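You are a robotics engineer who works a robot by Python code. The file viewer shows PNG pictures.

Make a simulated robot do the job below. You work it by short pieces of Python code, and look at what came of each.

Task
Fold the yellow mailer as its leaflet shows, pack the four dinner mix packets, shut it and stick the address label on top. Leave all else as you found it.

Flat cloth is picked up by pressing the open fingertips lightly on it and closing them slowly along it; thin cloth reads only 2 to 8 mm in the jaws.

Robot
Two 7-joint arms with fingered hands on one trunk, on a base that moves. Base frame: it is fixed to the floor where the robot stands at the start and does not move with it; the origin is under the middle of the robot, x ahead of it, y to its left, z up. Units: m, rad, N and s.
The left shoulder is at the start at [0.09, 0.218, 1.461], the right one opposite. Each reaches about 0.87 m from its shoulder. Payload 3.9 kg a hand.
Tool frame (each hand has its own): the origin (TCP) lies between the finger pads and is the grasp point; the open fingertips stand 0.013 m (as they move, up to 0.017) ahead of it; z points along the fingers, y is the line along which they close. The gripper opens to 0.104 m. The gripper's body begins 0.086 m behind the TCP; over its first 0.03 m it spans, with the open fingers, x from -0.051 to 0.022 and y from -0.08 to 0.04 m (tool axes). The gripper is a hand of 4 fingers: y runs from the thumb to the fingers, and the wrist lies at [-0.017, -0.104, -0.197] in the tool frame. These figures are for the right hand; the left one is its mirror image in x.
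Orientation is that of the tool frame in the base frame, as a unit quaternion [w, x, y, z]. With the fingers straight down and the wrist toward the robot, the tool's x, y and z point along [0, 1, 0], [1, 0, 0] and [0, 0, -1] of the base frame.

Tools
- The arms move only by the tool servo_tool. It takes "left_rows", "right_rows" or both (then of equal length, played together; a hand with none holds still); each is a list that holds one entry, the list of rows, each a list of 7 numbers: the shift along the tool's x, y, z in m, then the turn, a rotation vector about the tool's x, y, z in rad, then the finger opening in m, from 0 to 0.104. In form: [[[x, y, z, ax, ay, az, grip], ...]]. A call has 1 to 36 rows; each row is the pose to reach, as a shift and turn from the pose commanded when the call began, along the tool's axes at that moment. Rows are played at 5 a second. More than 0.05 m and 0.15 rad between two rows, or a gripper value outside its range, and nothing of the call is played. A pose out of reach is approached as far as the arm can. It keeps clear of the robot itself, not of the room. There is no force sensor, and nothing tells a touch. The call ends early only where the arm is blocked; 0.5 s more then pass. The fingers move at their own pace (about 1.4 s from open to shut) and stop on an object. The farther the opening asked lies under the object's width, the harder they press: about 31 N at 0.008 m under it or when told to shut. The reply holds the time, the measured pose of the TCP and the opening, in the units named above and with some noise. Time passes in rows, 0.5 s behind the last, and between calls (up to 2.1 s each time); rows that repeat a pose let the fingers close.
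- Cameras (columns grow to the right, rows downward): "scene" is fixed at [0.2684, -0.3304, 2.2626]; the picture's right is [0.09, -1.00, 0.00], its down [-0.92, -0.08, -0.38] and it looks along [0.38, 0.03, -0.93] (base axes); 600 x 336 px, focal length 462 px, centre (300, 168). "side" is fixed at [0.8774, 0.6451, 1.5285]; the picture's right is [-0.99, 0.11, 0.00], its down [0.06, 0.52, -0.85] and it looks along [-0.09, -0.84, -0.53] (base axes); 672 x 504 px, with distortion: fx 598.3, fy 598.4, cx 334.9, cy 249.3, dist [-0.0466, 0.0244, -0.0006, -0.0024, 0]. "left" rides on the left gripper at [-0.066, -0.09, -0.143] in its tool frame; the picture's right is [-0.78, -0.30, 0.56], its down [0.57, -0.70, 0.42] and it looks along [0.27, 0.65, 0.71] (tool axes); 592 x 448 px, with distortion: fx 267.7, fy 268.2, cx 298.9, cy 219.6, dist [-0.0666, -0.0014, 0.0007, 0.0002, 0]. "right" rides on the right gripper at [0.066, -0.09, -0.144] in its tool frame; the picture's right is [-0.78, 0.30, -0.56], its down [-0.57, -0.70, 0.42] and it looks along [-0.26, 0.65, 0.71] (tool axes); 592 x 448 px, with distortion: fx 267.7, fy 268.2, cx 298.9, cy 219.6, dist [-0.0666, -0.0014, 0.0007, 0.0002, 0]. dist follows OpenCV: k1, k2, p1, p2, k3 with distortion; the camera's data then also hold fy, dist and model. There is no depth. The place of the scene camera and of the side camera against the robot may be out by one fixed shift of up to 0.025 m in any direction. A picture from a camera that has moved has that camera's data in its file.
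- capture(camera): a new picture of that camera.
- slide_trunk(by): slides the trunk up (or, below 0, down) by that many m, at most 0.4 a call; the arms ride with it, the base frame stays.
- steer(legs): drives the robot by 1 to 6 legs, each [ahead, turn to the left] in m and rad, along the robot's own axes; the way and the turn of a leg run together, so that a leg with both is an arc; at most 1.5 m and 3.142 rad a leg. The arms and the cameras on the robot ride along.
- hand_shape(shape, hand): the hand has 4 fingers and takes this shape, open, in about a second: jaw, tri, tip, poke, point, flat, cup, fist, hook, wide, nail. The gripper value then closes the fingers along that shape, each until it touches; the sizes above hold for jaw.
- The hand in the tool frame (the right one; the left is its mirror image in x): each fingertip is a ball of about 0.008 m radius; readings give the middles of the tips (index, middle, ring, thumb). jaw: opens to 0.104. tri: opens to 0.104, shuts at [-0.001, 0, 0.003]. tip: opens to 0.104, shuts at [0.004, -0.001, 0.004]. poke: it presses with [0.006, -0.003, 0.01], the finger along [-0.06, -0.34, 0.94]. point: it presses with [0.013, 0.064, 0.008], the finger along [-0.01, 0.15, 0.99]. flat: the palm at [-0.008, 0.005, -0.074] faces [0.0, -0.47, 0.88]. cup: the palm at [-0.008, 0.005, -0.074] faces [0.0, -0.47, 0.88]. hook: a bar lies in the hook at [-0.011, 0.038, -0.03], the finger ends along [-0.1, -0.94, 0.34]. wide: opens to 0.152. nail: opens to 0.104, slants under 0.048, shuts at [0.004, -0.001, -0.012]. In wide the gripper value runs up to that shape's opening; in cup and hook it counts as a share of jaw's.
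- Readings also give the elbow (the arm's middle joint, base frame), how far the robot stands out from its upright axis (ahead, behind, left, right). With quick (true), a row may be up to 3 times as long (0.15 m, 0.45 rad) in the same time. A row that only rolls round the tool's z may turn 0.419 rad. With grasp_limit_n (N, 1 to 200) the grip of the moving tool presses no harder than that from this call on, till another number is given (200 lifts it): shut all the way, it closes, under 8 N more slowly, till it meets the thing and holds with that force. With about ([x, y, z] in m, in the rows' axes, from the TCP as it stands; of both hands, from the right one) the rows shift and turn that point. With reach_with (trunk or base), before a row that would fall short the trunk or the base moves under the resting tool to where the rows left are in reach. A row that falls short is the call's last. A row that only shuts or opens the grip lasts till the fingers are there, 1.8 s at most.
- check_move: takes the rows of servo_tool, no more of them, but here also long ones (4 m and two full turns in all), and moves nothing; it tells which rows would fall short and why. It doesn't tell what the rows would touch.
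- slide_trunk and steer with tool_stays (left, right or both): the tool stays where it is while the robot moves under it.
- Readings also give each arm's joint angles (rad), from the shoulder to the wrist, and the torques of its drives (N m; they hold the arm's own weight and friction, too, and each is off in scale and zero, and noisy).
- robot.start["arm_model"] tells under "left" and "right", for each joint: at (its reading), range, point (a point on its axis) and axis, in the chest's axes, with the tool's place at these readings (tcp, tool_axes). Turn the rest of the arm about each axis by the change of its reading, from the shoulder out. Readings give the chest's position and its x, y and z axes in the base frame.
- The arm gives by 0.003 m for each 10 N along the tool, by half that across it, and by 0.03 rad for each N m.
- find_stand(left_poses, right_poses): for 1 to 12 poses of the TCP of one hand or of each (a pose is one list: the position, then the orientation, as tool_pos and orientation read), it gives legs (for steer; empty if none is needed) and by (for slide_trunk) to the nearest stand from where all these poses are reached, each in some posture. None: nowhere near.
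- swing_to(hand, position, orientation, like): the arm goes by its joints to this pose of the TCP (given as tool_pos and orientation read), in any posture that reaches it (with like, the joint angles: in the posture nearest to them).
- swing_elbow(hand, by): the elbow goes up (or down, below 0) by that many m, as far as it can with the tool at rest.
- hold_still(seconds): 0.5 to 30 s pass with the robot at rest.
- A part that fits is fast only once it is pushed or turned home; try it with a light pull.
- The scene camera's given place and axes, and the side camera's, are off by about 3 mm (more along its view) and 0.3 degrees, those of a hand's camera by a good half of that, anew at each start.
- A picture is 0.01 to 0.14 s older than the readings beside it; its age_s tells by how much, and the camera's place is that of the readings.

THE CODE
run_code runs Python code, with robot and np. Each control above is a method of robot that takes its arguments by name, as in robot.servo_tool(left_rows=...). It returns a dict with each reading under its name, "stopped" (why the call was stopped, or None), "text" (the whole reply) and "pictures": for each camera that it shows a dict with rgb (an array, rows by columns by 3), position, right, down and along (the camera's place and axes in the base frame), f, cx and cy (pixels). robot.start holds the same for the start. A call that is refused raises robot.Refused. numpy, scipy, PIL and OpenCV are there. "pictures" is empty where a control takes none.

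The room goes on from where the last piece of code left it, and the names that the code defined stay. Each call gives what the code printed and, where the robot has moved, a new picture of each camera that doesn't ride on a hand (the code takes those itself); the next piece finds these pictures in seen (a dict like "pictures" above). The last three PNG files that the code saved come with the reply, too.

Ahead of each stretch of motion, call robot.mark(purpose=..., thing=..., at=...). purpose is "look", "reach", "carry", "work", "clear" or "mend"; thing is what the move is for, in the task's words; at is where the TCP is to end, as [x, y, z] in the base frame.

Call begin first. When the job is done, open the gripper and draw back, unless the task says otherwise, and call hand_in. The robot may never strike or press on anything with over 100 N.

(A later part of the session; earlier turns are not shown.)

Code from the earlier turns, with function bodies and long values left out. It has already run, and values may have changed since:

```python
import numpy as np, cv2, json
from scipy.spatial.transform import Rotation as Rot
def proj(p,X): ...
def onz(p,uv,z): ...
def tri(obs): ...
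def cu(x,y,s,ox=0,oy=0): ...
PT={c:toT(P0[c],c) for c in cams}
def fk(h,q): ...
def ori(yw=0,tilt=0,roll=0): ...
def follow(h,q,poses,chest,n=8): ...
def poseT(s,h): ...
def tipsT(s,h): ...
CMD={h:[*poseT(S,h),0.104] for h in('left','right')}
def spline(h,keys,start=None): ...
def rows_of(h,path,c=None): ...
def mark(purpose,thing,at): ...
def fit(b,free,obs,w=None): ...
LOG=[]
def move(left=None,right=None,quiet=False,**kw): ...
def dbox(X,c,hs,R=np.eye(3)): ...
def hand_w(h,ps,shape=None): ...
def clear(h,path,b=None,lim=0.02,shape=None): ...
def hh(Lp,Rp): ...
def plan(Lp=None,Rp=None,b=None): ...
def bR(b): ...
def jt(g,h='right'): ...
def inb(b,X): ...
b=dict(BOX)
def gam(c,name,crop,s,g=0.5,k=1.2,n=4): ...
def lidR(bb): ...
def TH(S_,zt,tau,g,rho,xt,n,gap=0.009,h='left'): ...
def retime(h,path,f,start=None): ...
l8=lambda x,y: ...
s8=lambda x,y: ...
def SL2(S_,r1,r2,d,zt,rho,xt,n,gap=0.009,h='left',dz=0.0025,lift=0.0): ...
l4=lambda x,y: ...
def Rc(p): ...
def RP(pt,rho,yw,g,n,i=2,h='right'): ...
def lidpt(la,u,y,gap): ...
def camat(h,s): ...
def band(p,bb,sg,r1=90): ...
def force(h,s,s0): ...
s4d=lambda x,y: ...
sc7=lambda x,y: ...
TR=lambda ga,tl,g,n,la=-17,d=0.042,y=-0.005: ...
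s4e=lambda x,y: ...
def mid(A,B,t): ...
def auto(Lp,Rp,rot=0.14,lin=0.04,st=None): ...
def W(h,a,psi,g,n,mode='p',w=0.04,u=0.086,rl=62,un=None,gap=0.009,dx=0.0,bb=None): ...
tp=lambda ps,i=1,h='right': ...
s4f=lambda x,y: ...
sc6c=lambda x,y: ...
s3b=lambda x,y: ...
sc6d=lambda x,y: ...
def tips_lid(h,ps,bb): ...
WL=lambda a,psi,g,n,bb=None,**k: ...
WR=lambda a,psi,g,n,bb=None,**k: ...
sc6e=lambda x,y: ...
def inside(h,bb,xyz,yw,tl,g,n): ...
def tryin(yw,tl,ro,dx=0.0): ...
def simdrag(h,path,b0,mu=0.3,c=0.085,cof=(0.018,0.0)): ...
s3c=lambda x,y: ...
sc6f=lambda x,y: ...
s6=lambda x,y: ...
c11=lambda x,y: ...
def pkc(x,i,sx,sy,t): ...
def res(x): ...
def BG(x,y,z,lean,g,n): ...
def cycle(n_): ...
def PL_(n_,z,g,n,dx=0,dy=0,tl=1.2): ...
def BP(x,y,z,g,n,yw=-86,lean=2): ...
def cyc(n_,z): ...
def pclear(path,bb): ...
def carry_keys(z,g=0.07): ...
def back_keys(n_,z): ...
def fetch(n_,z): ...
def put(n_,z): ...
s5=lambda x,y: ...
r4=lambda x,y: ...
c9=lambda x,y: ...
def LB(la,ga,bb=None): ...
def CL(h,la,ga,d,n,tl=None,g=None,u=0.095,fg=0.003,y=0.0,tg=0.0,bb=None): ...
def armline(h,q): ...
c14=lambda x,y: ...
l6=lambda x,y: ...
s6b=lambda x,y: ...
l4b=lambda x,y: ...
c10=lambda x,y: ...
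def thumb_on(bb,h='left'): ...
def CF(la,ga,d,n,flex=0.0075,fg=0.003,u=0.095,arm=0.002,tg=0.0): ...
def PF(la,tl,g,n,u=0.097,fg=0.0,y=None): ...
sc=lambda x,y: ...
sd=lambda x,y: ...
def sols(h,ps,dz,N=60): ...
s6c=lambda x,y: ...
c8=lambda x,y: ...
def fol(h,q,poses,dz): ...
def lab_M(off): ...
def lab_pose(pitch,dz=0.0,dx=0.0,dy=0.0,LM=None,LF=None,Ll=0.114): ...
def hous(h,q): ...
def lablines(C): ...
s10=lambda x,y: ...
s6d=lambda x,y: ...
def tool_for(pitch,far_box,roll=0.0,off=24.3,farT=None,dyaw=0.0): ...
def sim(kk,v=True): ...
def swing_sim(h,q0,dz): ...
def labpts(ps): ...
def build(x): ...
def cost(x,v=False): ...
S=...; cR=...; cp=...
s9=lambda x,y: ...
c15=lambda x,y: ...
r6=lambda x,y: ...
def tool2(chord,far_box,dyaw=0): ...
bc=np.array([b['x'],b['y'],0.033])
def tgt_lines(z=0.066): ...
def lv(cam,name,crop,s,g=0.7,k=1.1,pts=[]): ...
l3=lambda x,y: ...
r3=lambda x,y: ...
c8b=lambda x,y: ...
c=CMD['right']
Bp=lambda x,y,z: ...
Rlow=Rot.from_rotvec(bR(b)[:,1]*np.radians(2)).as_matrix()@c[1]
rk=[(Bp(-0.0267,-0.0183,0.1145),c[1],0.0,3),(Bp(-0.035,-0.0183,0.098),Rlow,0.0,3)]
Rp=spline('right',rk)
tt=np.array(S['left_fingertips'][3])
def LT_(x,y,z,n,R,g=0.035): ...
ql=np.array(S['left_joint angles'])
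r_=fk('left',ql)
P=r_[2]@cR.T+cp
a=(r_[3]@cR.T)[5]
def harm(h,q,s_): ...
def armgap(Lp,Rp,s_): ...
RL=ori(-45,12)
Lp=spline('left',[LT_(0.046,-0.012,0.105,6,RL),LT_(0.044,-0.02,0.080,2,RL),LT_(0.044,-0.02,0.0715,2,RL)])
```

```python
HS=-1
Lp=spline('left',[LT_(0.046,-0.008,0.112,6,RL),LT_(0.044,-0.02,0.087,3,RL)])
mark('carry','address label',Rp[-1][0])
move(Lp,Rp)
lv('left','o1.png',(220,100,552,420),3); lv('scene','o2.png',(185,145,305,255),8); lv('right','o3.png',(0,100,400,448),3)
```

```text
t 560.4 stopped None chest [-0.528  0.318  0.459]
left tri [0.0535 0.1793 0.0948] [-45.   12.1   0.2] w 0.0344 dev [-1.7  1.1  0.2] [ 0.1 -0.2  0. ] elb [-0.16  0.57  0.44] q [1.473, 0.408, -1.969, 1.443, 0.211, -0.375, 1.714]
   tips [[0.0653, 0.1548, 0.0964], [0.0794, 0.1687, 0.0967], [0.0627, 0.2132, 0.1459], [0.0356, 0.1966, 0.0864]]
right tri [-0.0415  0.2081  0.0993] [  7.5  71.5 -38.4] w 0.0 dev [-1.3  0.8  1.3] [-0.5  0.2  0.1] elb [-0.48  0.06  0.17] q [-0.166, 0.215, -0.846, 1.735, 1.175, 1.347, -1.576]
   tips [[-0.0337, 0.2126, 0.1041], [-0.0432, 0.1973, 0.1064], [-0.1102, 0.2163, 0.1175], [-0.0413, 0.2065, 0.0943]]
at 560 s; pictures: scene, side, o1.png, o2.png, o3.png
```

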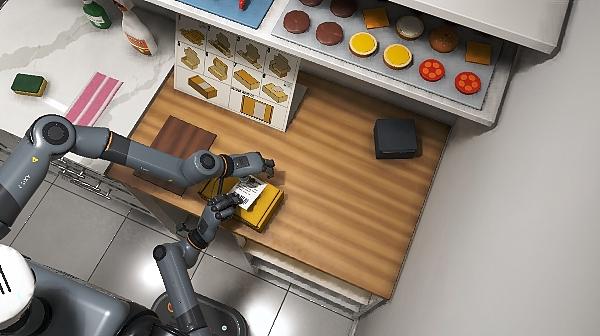

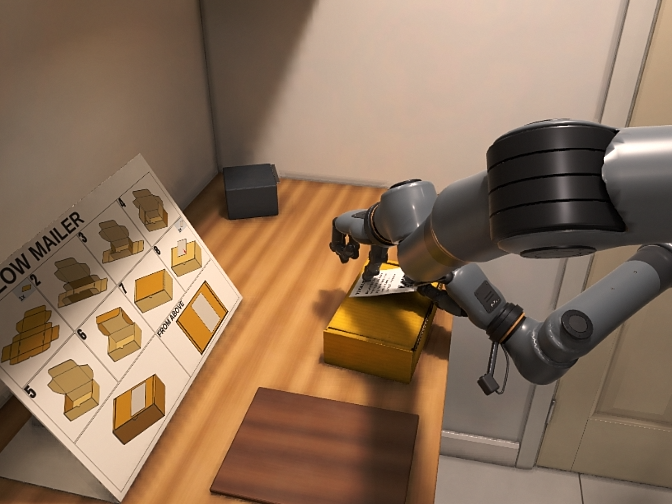

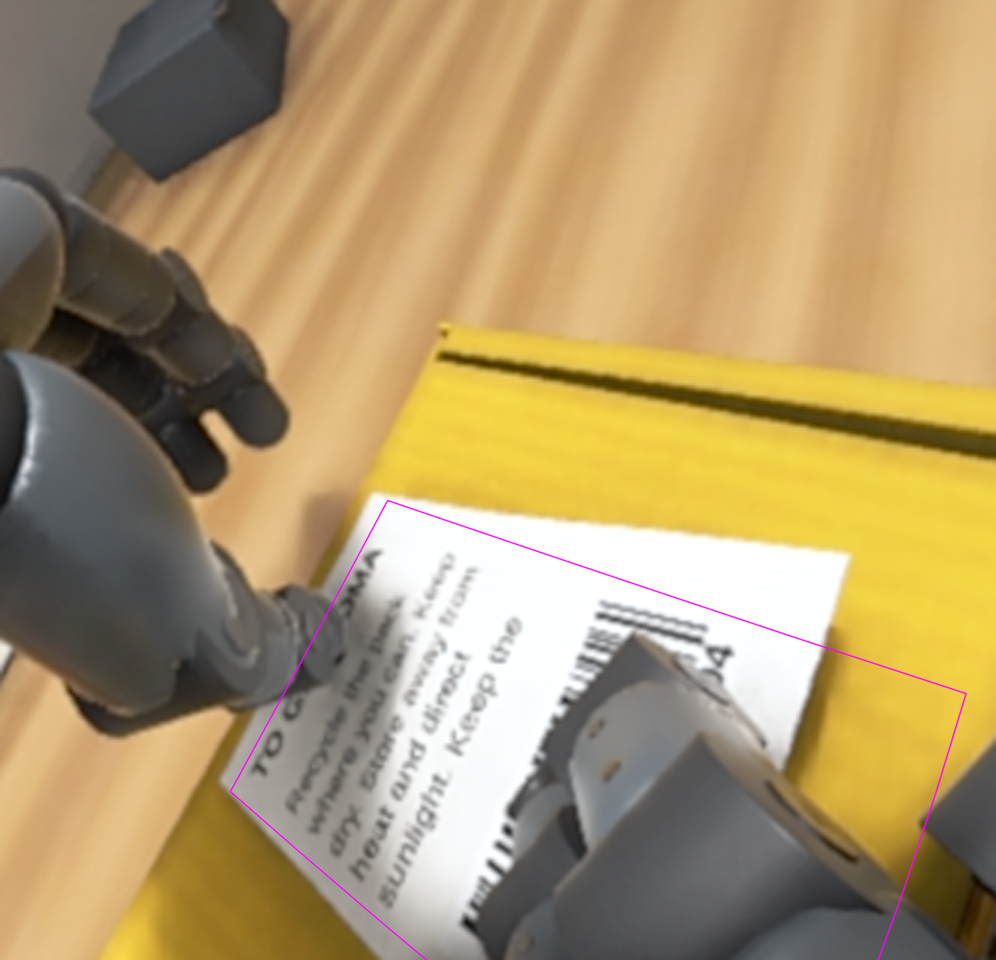

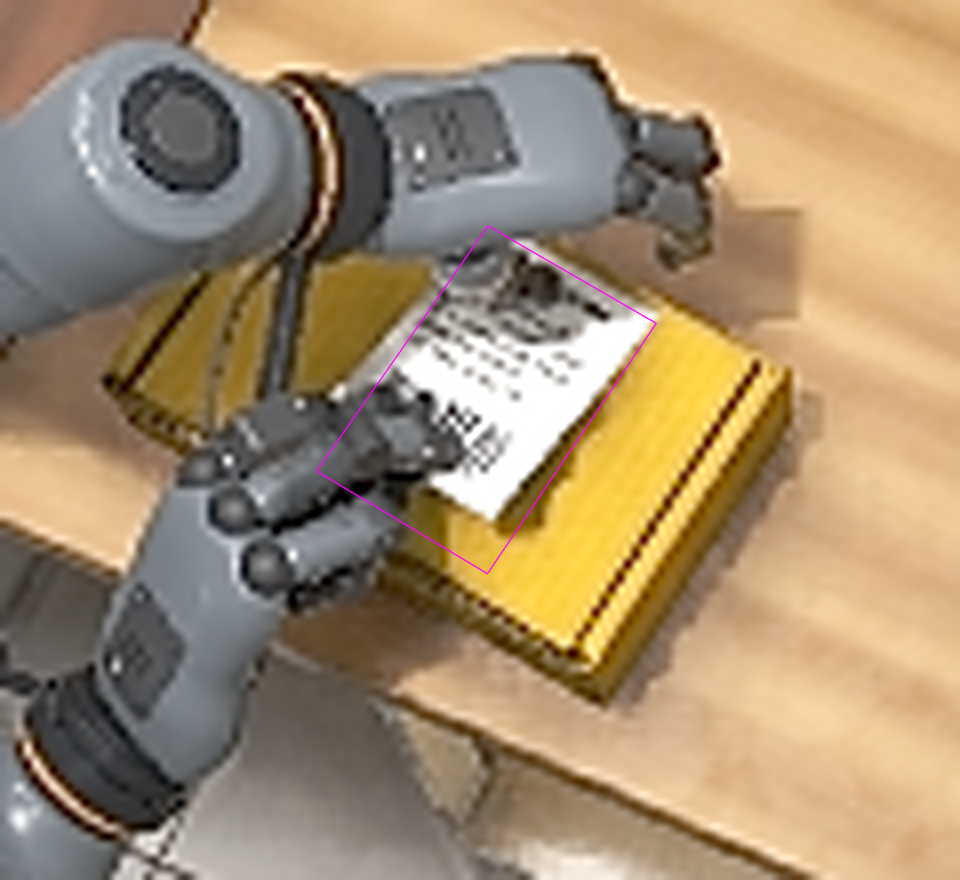

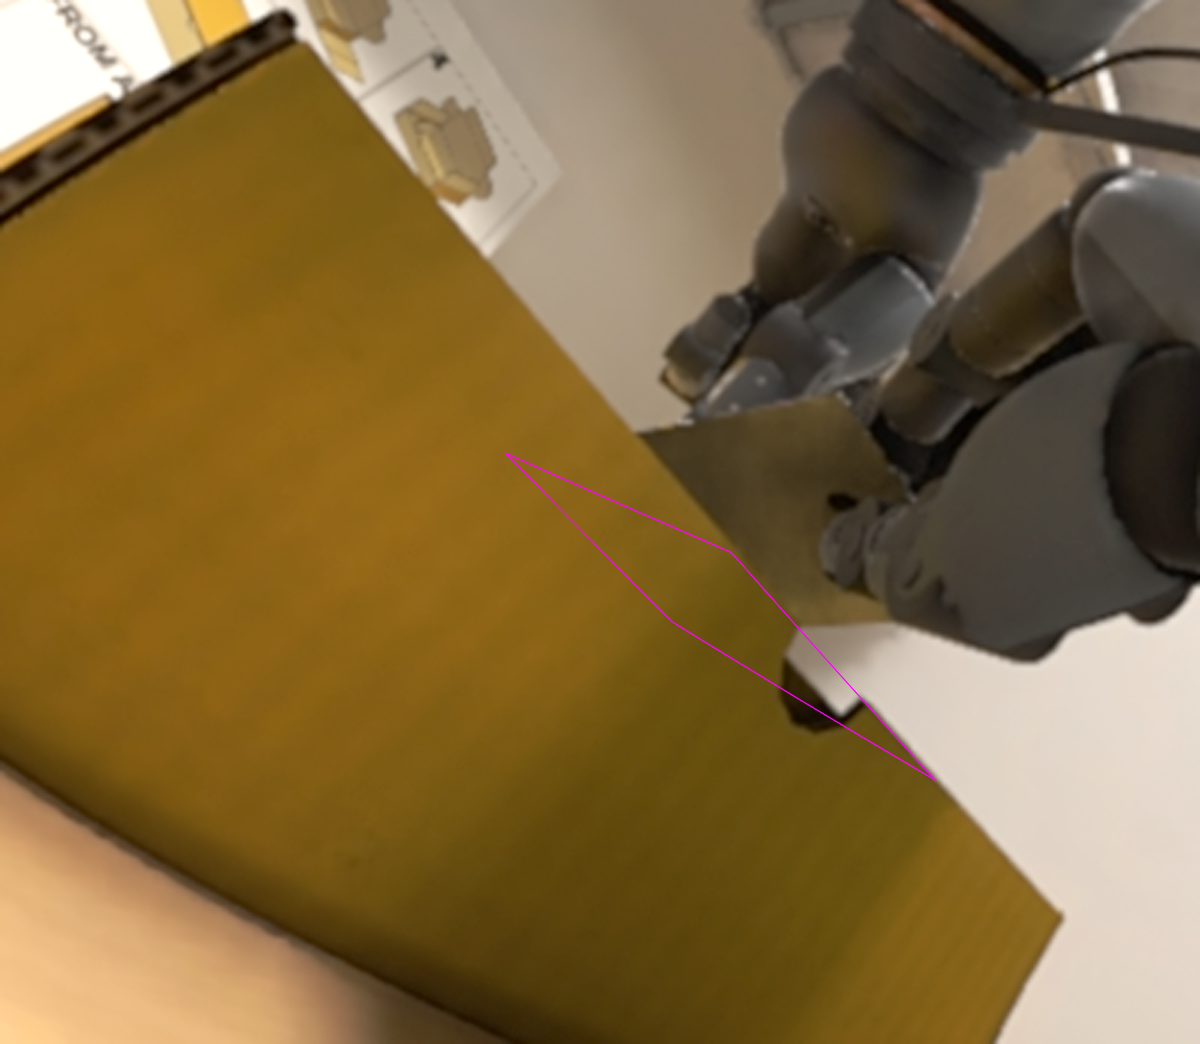

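```python
l3b=lambda x,y: cu(x,y,3,220,100)
for nm,uv in[('BR',(372,492)),('BL',(218,783)),('lid back',(437,358)),('lid back',(105,960)),('lid back',(300,600))]: print(nm,inb(b,onz(PT['left'],l3b(*uv),0.066)).round(4))
X,r=tri([(PT['left'],l3b(372,492)),(PT['scene'],c8b(661,316))]); print('BR',inb(b,X).round(4),r)
X,r=tri([(PT['left'],l3b(851,555)),(PT['scene'],c8b(490,522))]); print('FR',inb(b,X).round(4),r)
gam('side','o1.png',(330,240,450,330),9,0.6,1.1,16)
gam('left','o2.png',(250,190,400,420),5,1.0,1.0,12)
```

```text
BR [ 0.0625 -0.0587  0.066 ]
BL [0.0612 0.0184 0.066 ]
lid back [ 0.0645 -0.0996  0.066 ]
lid back [0.0646 0.0634 0.066 ]
lid back [ 0.0663 -0.0268  0.066 ]
BR [ 0.0601 -0.0584  0.0682] [array([ 0.7, -0.2]), array([-0. , -0.2])]
FR [-0.0471 -0.0587  0.1063] [array([3.2, 0.9]), array([ 0.2, -0.3])]
at 560 s; pictures: o1.png, o2.png
```

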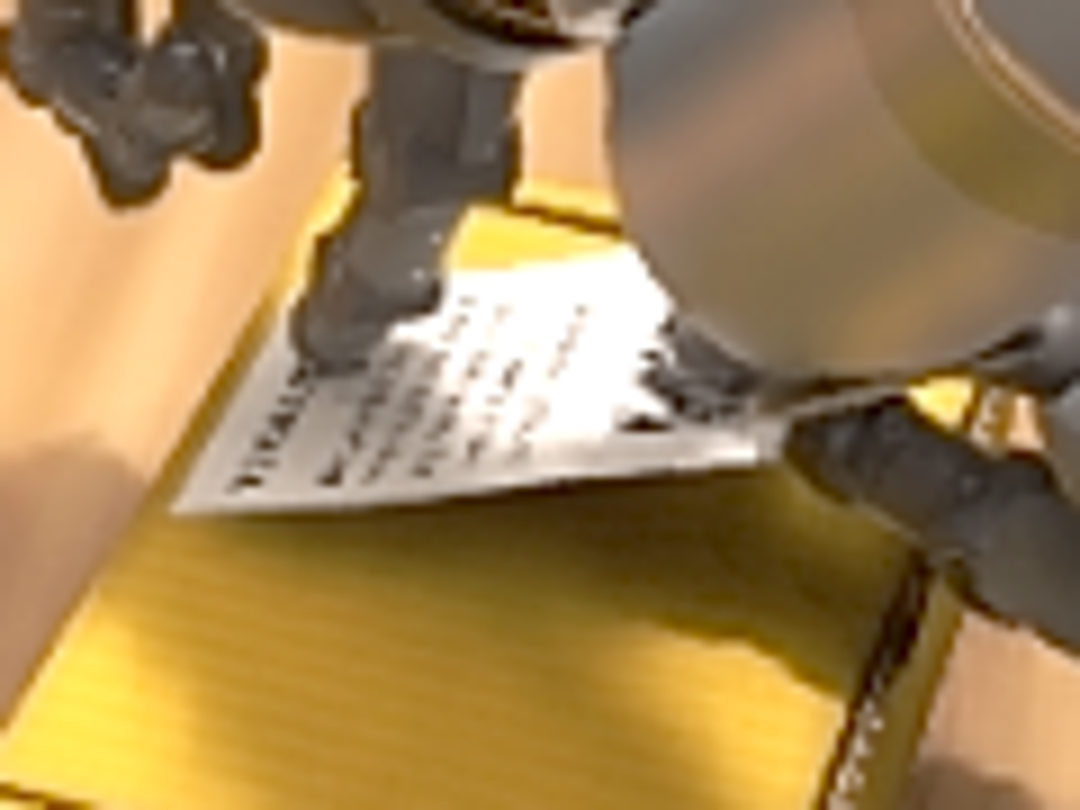

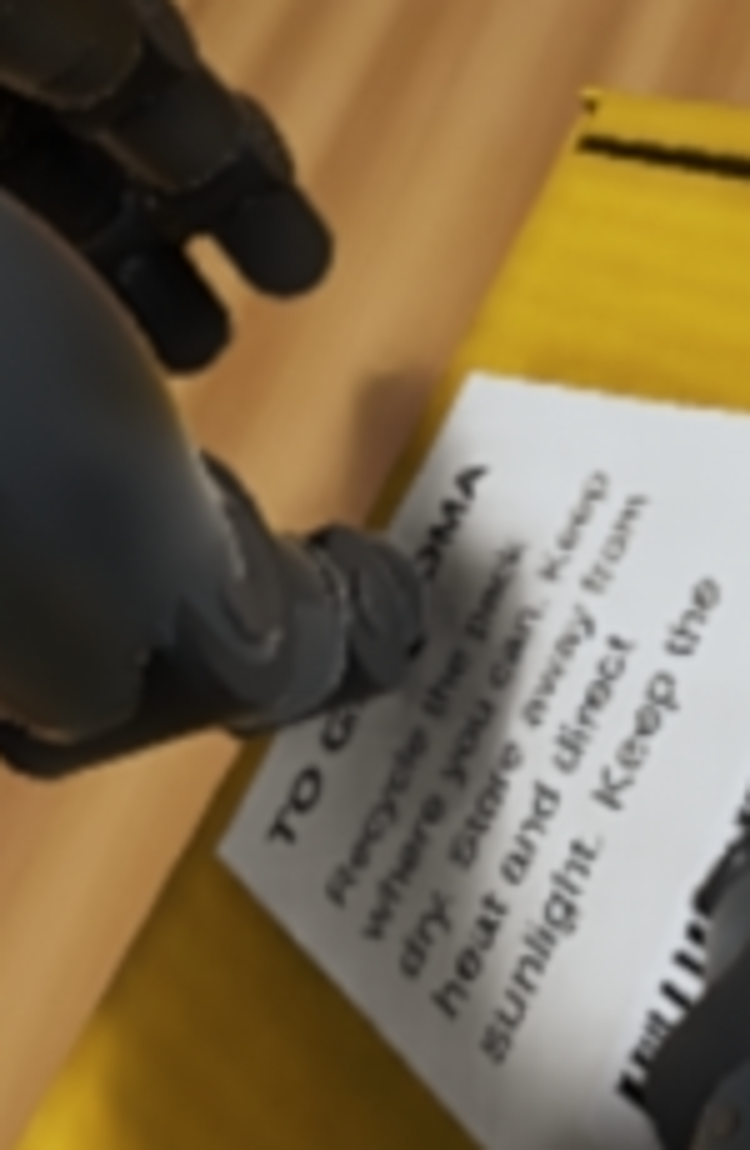

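```python
Rp=spline('right',[(Bp(-0.0372,-0.0183,0.099),Rlow,0.0,2)])
Lp=spline('left',[LT_(0.0455,-0.021,0.078,2,RL),LT_(0.0455,-0.021,0.0705,2,RL)]); Lp+=[Lp[-1]]
mark('work','address label',Lp[-1][0])
move(Lp,Rp); print(S['left_fingertips'],S['left_joint torques'])
lv('left','o1.png',(220,100,552,420),3); gam('side','o2.png',(330,240,450,330),9,0.6,1.1,16)
```

```text
t 561.7 stopped None chest [-0.529  0.318  0.459]
left tri [0.0545 0.1775 0.0829] [-45.   11.8   0.1] w 0.0345 dev [-2.1  0.5  4.8] [0.2 0.1 0. ] elb [-0.16  0.56  0.43] q [1.442, 0.384, -1.963, 1.401, 0.206, -0.363, 1.703]
   tips [[0.0662, 0.153, 0.0844], [0.0803, 0.1669, 0.0846], [0.0639, 0.2112, 0.134], [0.0373, 0.1946, 0.0746]]
right tri [-0.0435  0.2079  0.0999] [  7.5  71.4 -38.2] w 0.0 dev [-1.2  0.3  0.9] [-0.4  0.3  0.2] elb [-0.48  0.06  0.17] q [-0.168, 0.215, -0.846, 1.737, 1.175, 1.347, -1.578]
   tips [[-0.0358, 0.2124, 0.1047], [-0.0452, 0.1972, 0.107], [-0.1122, 0.216, 0.1183], [-0.0425, 0.2059, 0.0934]]
[[-0.009, 0.0254, 0.0038], [0.0108, 0.0256, 0.0036], [0.0306, -0.0064, -0.0535], [-0.0001, -0.0254, 0.0032]] [15.17, 1.67, 3.89, -1.03, -0.07, -0.07, -0.12]
at 562 s; pictures: scene, side, o1.png, o2.png
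```

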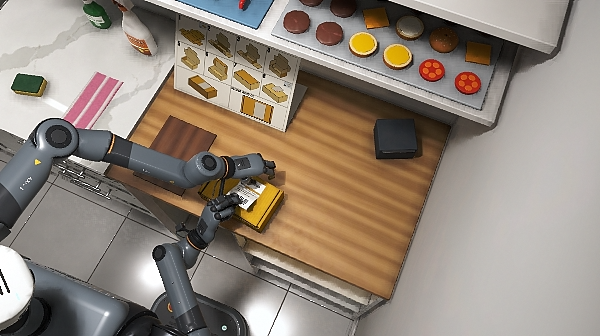

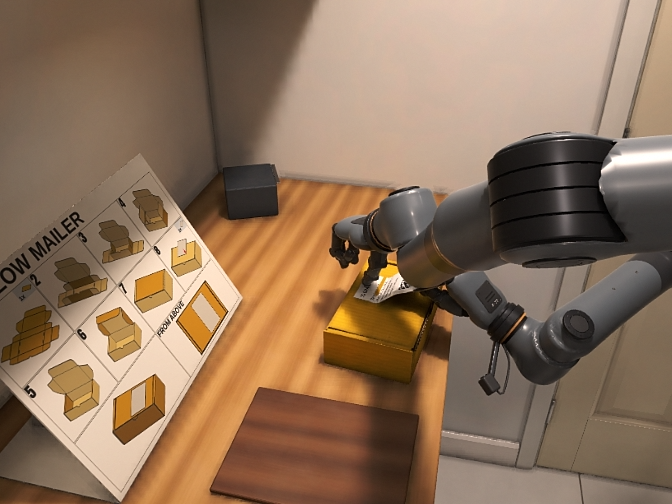

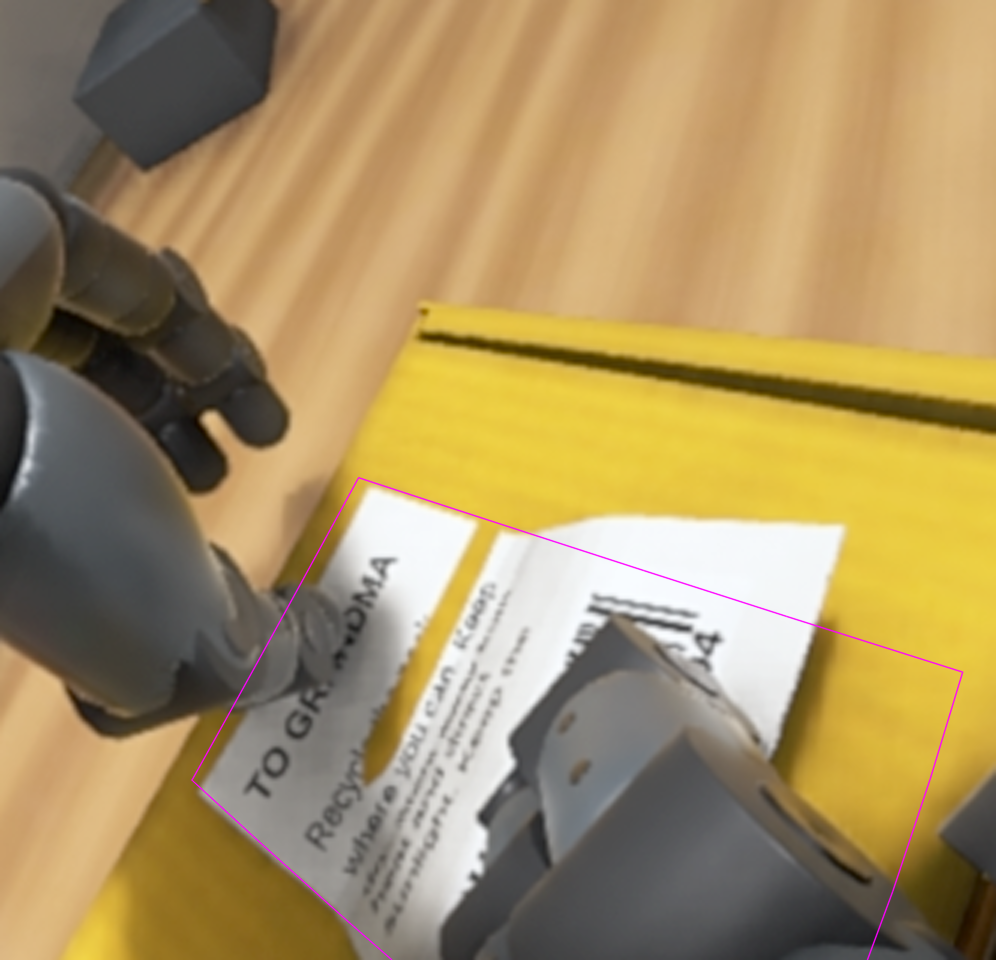

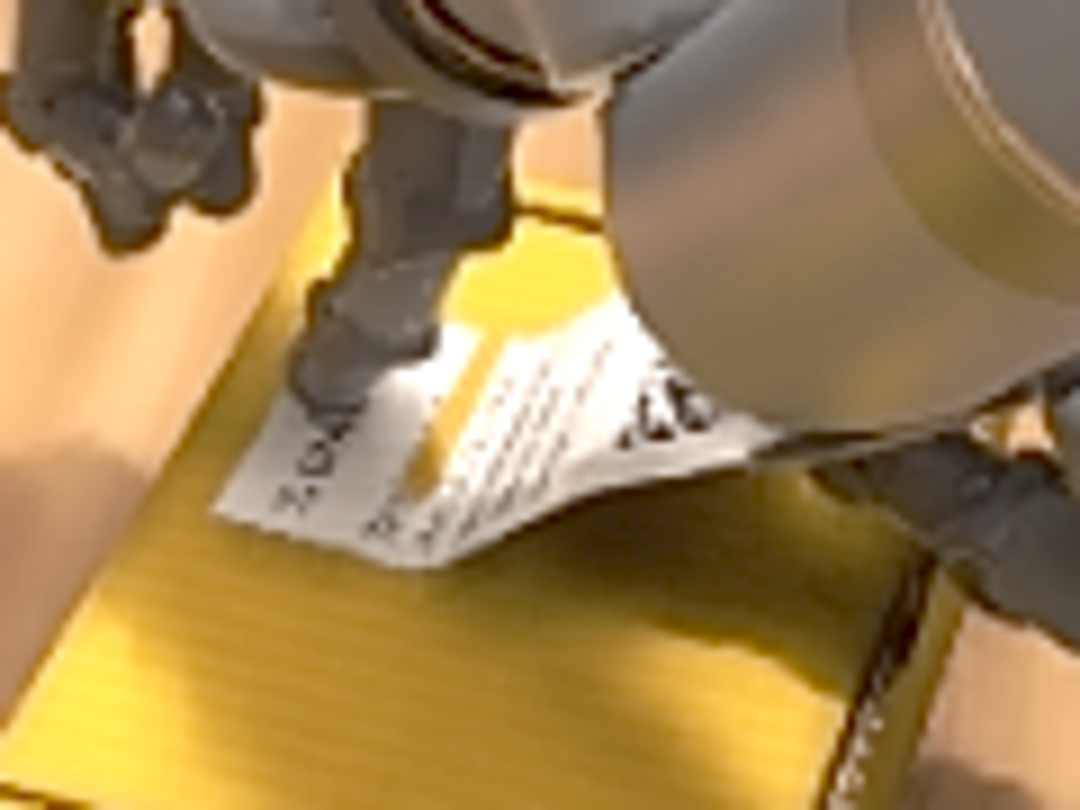

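```python
Rp=spline('right',[(Bp(-0.039,-0.0183,0.102),Rlow,0.018,2),(Bp(-0.092,-0.02,0.100),Rlow,0.022,5)])
Rp=[(p,R,g_) for (p,R,_),g_ in zip(Rp,[0.012,0.02,0.02,0.02,0.02,0.02,0.02])]
print(robot.check_move(right_rows=[rows_of('right',Rp)])['text'][:30]); hh([CMD['left']],Rp); armgap([CMD['left']],Rp,-1)
mark('clear','address label',Rp[-1][0])
move(None,Rp)
lv('left','o1.png',(220,100,592,448),3); gam('side','o2.png',(330,240,470,330),8,0.6,1.1,16)
```

```text
every row is in reach
right fi
  hand-hand (np.float64(0.019), 'cam', 'rpip', 1)
left forearm-right, left hand-right forearm, left forearm-box [0.046 0.165 0.092]
t 564.3 stopped None chest [-0.531  0.319  0.457]
left tri [0.0514 0.1773 0.084 ] [-45.1  11.6  -0.1] w 0.0363 dev [-5.2  0.3  5.9] [ 0.2  0.3 -0.2] elb [-0.17  0.56  0.43] q [1.452, 0.386, -1.967, 1.41, 0.215, -0.365, 1.703]
   tips [[0.0631, 0.1528, 0.0854], [0.0772, 0.1666, 0.0856], [0.0611, 0.211, 0.1351], [0.0333, 0.1943, 0.0764]]
right tri [-0.0966  0.2124  0.1013] [  7.8  71.7 -38.5] w 0.0181 dev [ 0.3 -0.6  1.3] [-0.5 -0.   0.3] elb [-0.51  0.05  0.18] q [-0.278, 0.253, -0.929, 1.826, 1.101, 1.407, -1.593]
   tips [[-0.0852, 0.2178, 0.1148], [-0.0933, 0.2014, 0.1188], [-0.1567, 0.2139, 0.1145], [-0.0992, 0.2103, 0.0835]]
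at 564 s; pictures: scene, side, o1.png, o2.png
```

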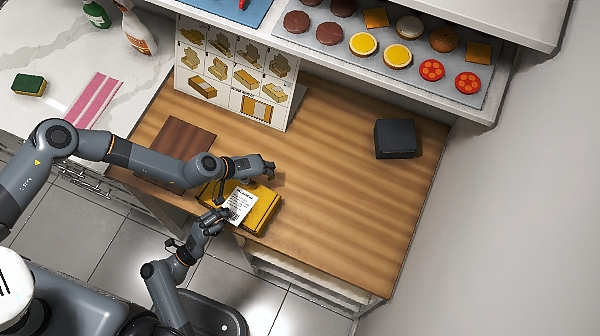

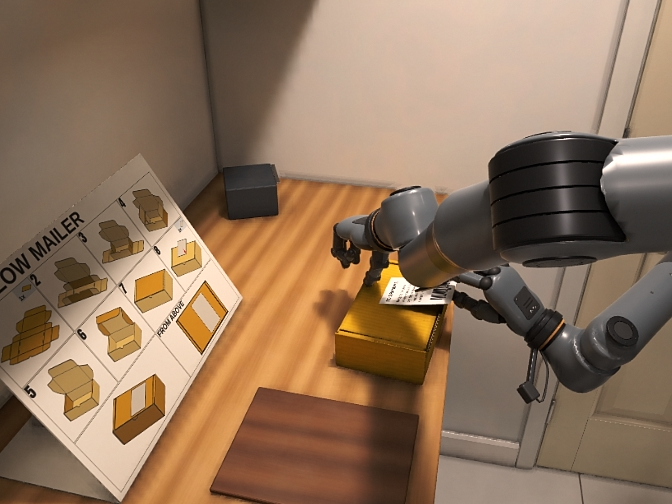

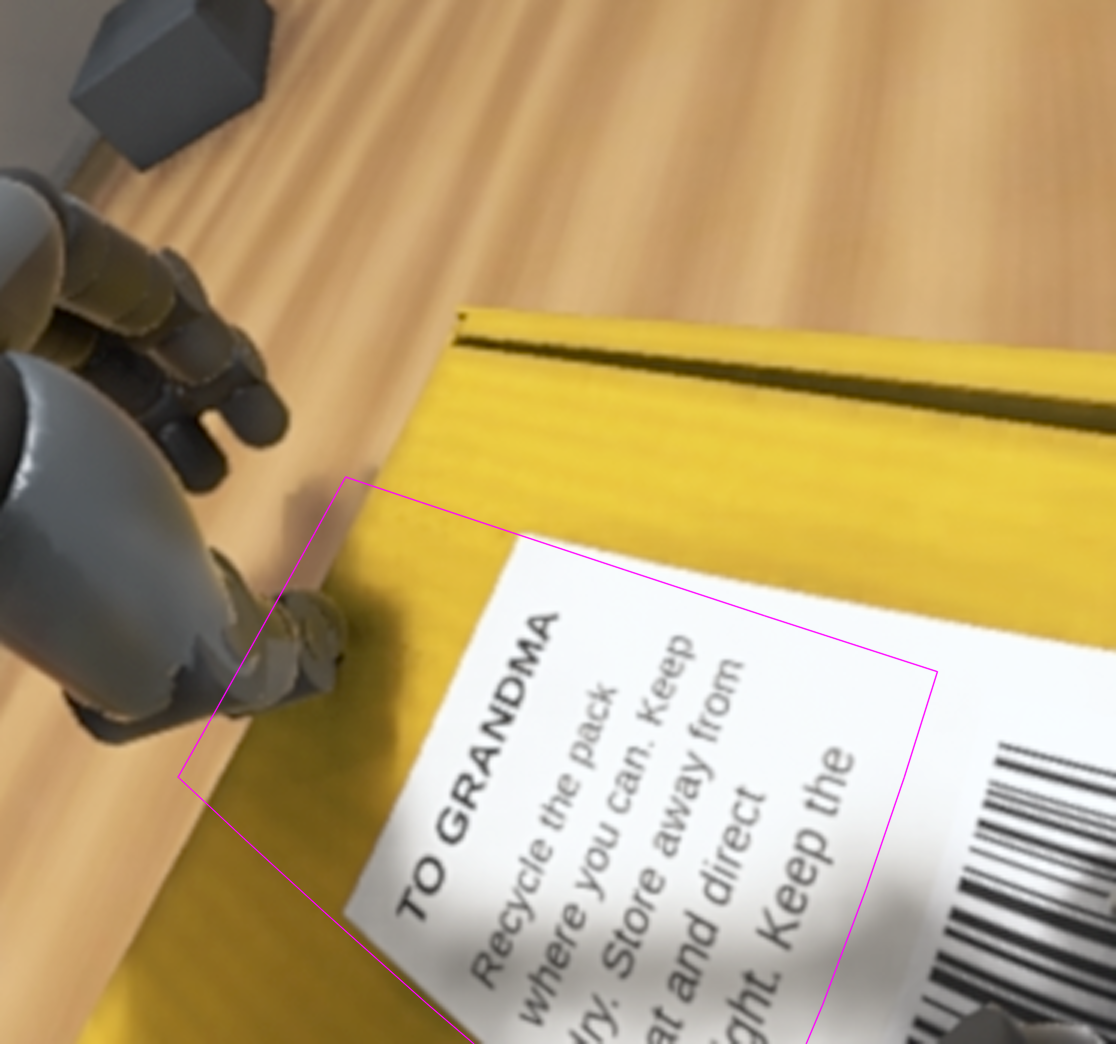

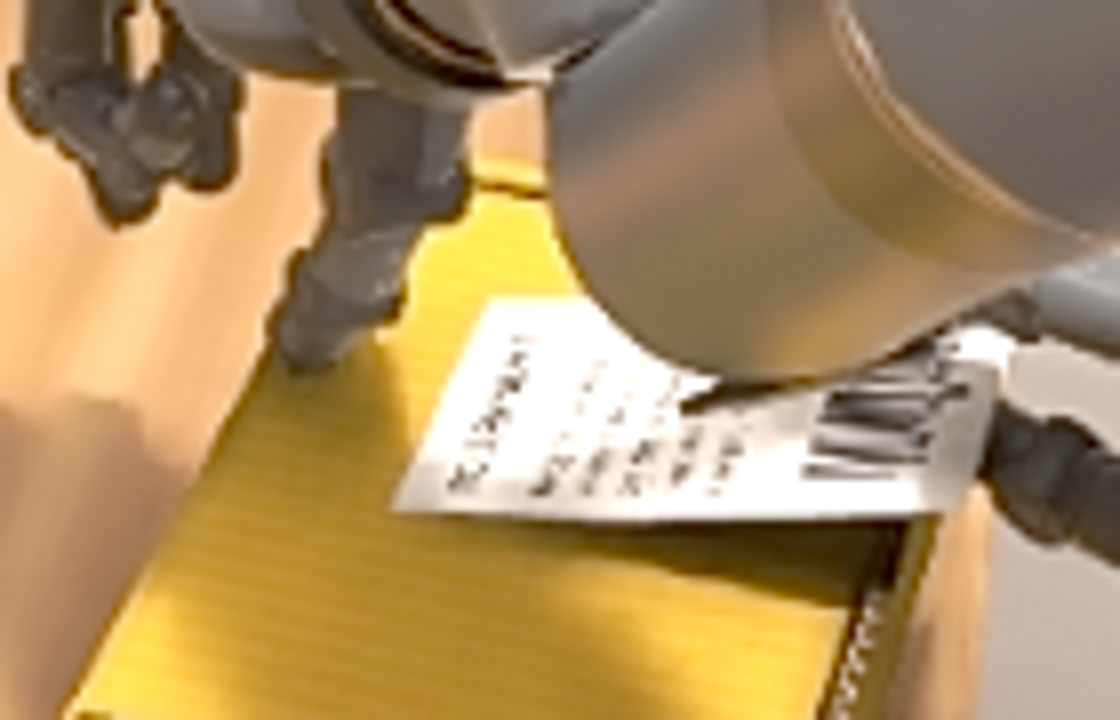

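```python
gam('right','o1.png',(170,170,390,350),5,0.5,1.4,16); gam('scene','o2.png',(185,165,295,255),9,0.9,1.0,16); gam('side','o3.png',(400,260,490,330),12,0.55,1.3,24)
print(S['right_fingertips'],S['right_joint torques'],S['left_fingertips'])
```

```text
[[0.0074, 0.0166, 0.0032], [-0.0113, 0.0172, 0.0041], [-0.0301, -0.0061, -0.0534], [0.0004, -0.0178, 0.0033]] [1.95, -4.98, -0.26, 7.08, -0.99, 0.15, -0.07] [[-0.009, 0.0254, 0.0038], [0.0108, 0.0256, 0.0036], [0.0306, -0.0064, -0.0535], [-0.0008, -0.0258, 0.0024]]
at 564 s; pictures: o1.png, o2.png, o3.png
```

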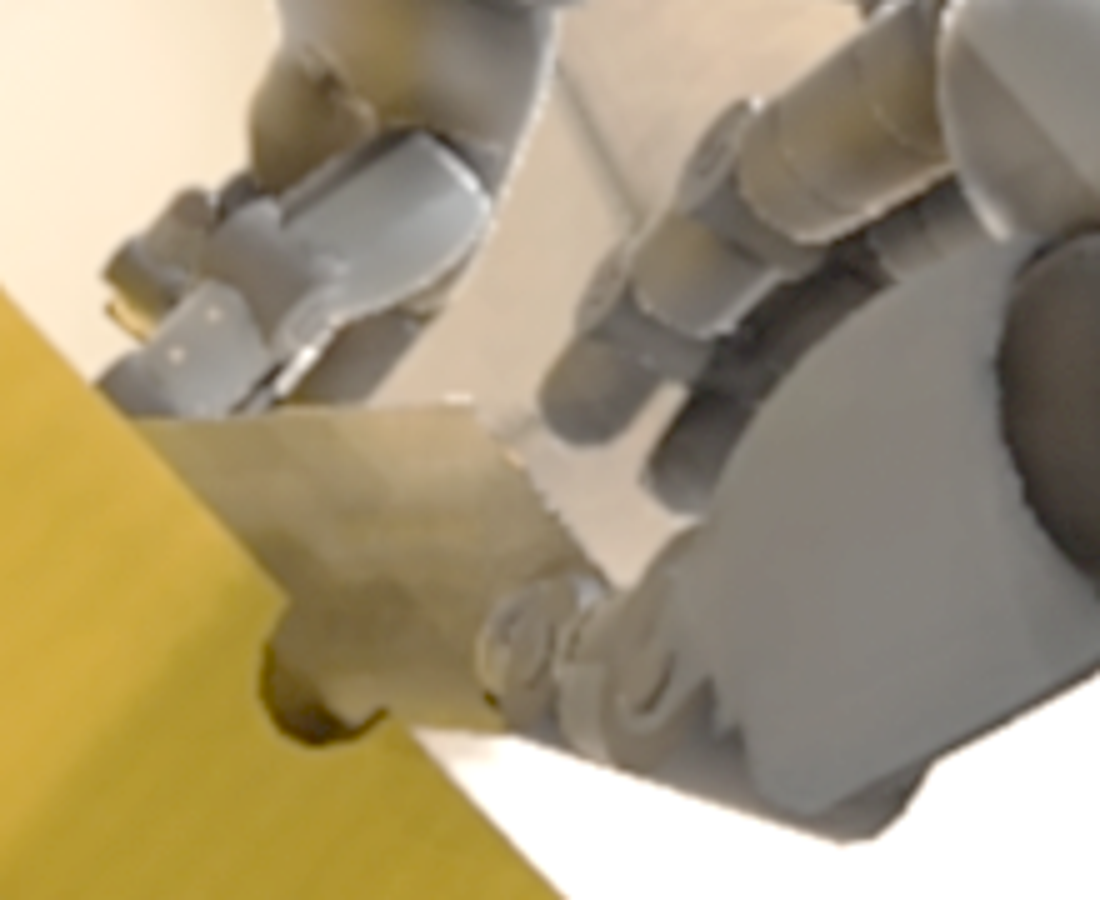

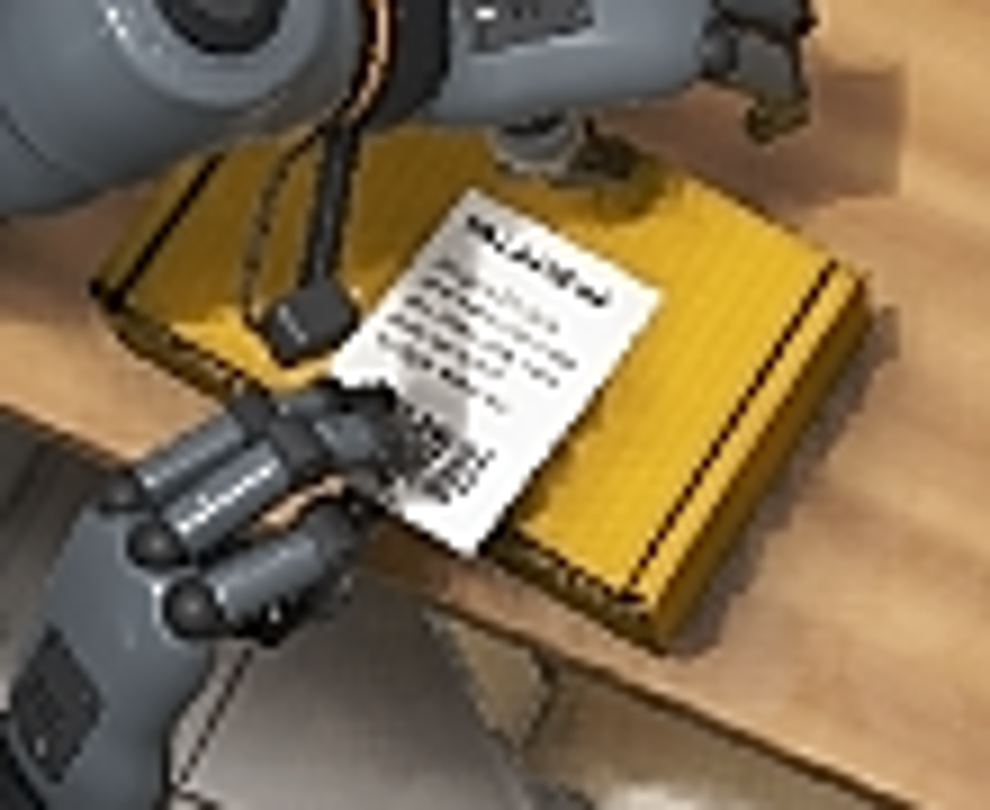

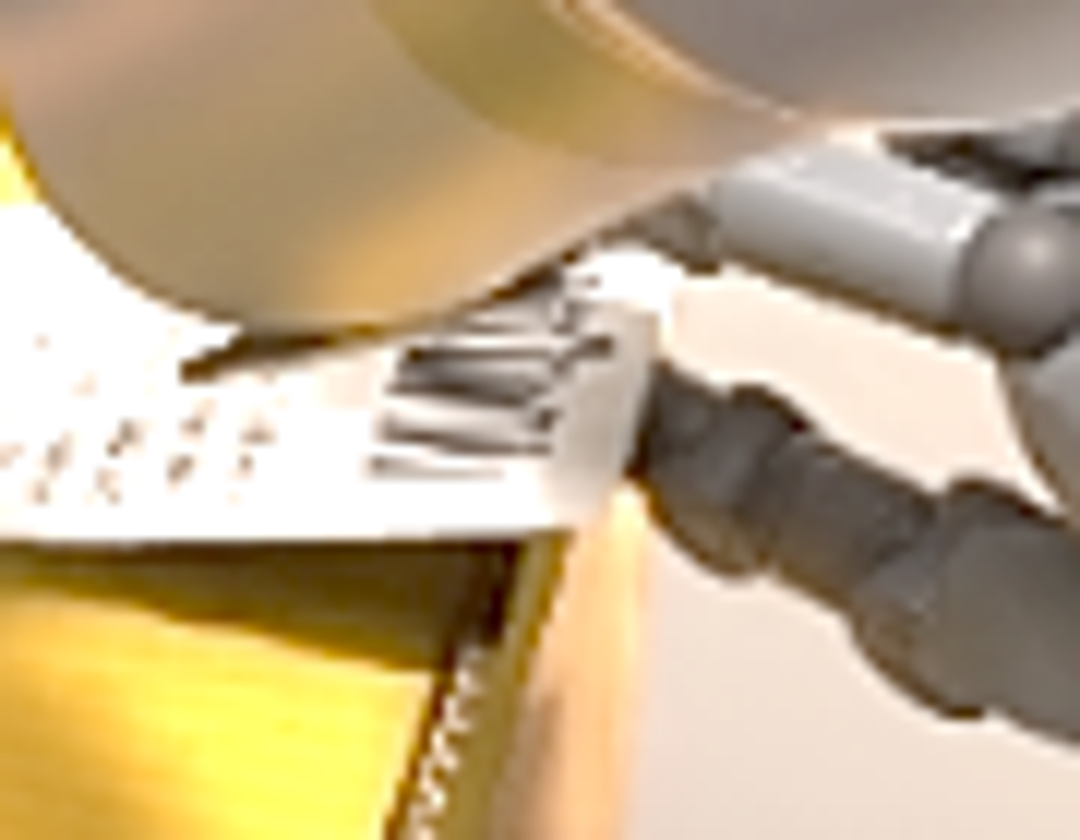

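```python
c9=lambda x,y: cu(x,y,9,185,165); r5=lambda x,y: cu(x,y,5,170,170); s12=lambda x,y: cu(x,y,12,400,260); s8=lambda x,y: cu(x,y,8,330,240)
b_old=dict(b)
obs=[('scene','SR',(0.0675,-0.171),c9(866,276)),('scene','SR',(-0.0675,-0.171),c9(660,610)),('scene','SL',(-0.0675,0.171),c9(90,286)),('left','SR',(0.0675,-0.171),l3b(459,307)),
('side','SL',(-0.0675,0.108),(422.5,386.5)),('side','SL',(0.0675,0.108),(336,364.5)),('side','SL',(0.0675,0.171),(335.3,334))]
fit(b,['x','y','yaw'],obs)
pt,Rt=poseT(S,'right')
for k,obs in [('BL',[(PT['left'],l3b(343,915)),(PT['scene'],c9(470,188)),(PT['side'],s8(393,511))]),('BR',[(PT['left'],l3b(521,532)),(PT['scene'],c9(662,292)),(PT['side'],s8(491,298))]),('FL',[(PT['right'],r5(474,400)),(PT['side'],s12(562,535))])]:
    X,r=tri(obs); print(k,inb(b,X).round(4),np.round(r,1).tolist(),'tool',(Rt.T@(X-pt)).round(4))
print('FR',inb(b,onz(PT['scene'],c9(472,556),0.091)).round(4)); print('right tips',[inb(b,t).round(4).tolist() for t in tipsT(S,'right')]); print('left thumb',inb(b,tipsT(S,'left')[3]).round(4))
print('corners T',[Bp(x,y,0)[:2].round(3).tolist() for x,y in[(-0.07,0.11),(-0.07,-0.11)]])
for r,cm in LOG[-14:]: print(r['clock'],r['right_width'],round(cm['right'][2],4),r['stopped'])
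```

```text
{'x': -0.0206, 'y': 0.2213, 'yaw': -6.6} res [0.8 2.3 0.8 0.6 1.7 0.7 2. ]
BL [0.0272 0.019  0.0641] [[-1.3, 0.7], [0.2, 0.2], [0.1, 0.1]] tool [ 0.0787 -0.0016  0.0827]
BR [ 0.0275 -0.0565  0.0658] [[-2.1, 0.4], [0.0, 0.4], [0.0, -0.0]] tool [ 0.0101 -0.0057  0.1141]
FL [-0.0798  0.0175  0.0918] [[-6.5, -0.1], [1.8, -1.6]] tool [ 0.0315 -0.008  -0.017 ]
FR [-0.0822 -0.0575  0.091 ]
right tips [[-0.0638, -0.0109, 0.1148], [-0.0698, -0.0282, 0.1188], [-0.1343, -0.023, 0.1145], [-0.0768, -0.02, 0.0835]]
left thumb [ 0.0567 -0.0206  0.0764]
corners T [[-0.077, 0.339], [-0.103, 0.12]]
488.8 0.0796 0.08 None
490.4 0.0788 0.08 None
516.1 0.0806 0.08 None
518.0 0.0795 0.08 None
519.4 0.0795 0.08 None
521.8 0.0981 0.1 None
542.7 0.0287 0.03 None
545.5 0.0 0.0 None
548.2 0.0 0.0 None
550.1 0.0 0.0 None
558.1 0.0 0.0 None
560.4 0.0 0.0 None
561.7 0.0 0.0 None
564.3 0.0181 0.02 None
at 564 s; pictures: none, as the robot has not moved
```

```python
bc=np.array([b['x'],b['y'],0.033])
c=CMD['right']; ex_=bR(b)[:,0]; ey_=bR(b)[:,1]
RL=ori(-50,10)
Lp=spline('left',[LT_(0.058,-0.0206,0.088,2,ori(-46,11.5)),LT_(0.044,-0.02,0.096,4,RL)])
Rp=spline('right',[(c[0]+[0,0,0.001],c[1],0.02,1),(c[0]+0.014*ex_+[0,0,0.007],c[1],0.02,3),(c[0]+0.0325*ex_-0.001*ey_+[0,0,0.008],c[1],0.02,4)])
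plan(Lp,Rp,b); armgap(Lp,Rp,-1); hh([LT_(0.043,-0.02,0.071,1,RL)],Rp[-1:])
```

```text
left n 8 steps [0.01  0.025]
  err 0.000 ymin 0.26 marg 0.55
  q [ 1.55  0.42 -2.01  1.49  0.28 -0.3   1.67] err 0.000 elb [-0.16  0.56  0.46] wr [-0.04  0.29  0.28] ymin 0.26 marg 0.55 j3
right n 8 steps [0.006 0.   ]
  err 0.000 ymin 0.05 marg 0.60
  q [-0.22  0.24 -0.87  1.81  1.15  1.36 -1.6 ] err 0.000 elb [-0.5   0.05  0.17] wr [-0.27  0.29  0.06] ymin 0.05 marg 0.64 j2
every row is in reach
left 
  left near: B 5mm(ttip@0), lid 5mm(ttip@0)
  right near: F 7mm(td@6), lid 11mm(td@7), tuck 11mm(td@7)
  hand-hand (np.float64(0.036), 'tm', 'itip', 7)
left forearm-right, left hand-right forearm, left forearm-box [0.062 0.179 0.1  ]
  hand-hand (np.float64(0.019), 'cam', 'mpip', 0)
at 564 s; pictures: scene, side
```

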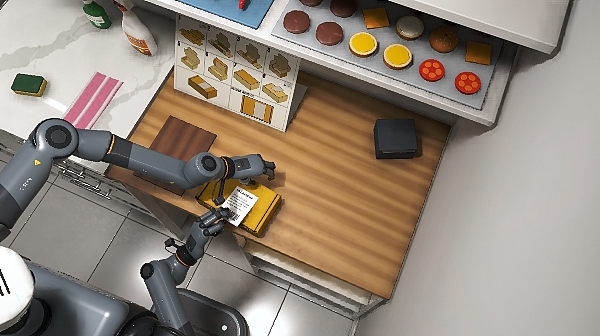

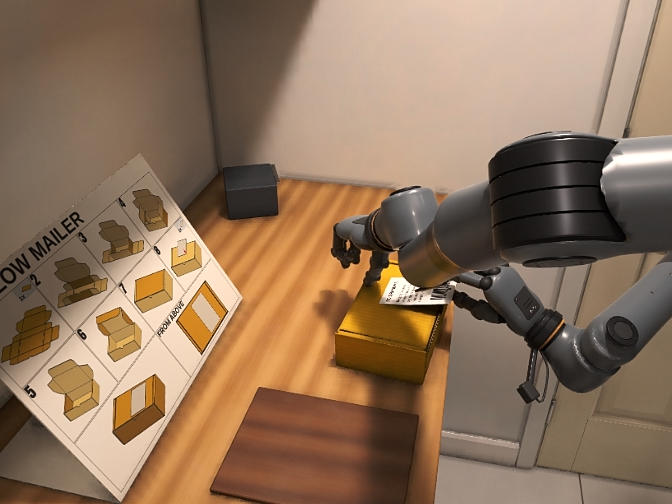

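```python
mark('mend','address label',Rp[-1][0])
move(Lp,Rp)
lv('left','o1.png',(220,100,592,448),3); gam('side','o2.png',(330,240,470,330),8,0.6,1.1,16); gam('right','o3.png',(170,170,390,350),5,0.5,1.4,16)
```

```text
t 567.2 stopped None chest [-0.529  0.318  0.456]
left tri [0.034  0.1776 0.1023] [-50.   10.2   0.2] w 0.035 dev [-2.6  0.1 -0.4] [-0.  -0.3  0. ] elb [-0.16  0.57  0.46] q [1.536, 0.433, -2.0, 1.515, 0.265, -0.326, 1.662]
   tips [[0.0437, 0.1521, 0.103], [0.0589, 0.1647, 0.1033], [0.0472, 0.2092, 0.1539], [0.0174, 0.1962, 0.0954]]
right tri [-0.0673  0.2084  0.1095] [  7.5  71.6 -38.2] w 0.0207 dev [-2.5  0.2  1.5] [-0.4  0.1  0.2] elb [-0.5   0.05  0.17] q [-0.239, 0.237, -0.874, 1.827, 1.138, 1.351, -1.607]
   tips [[-0.0559, 0.2138, 0.123], [-0.0639, 0.1973, 0.127], [-0.1274, 0.21, 0.1229], [-0.0707, 0.2059, 0.0907]]
at 567 s; pictures: scene, side, o1.png, o2.png, o3.png
```

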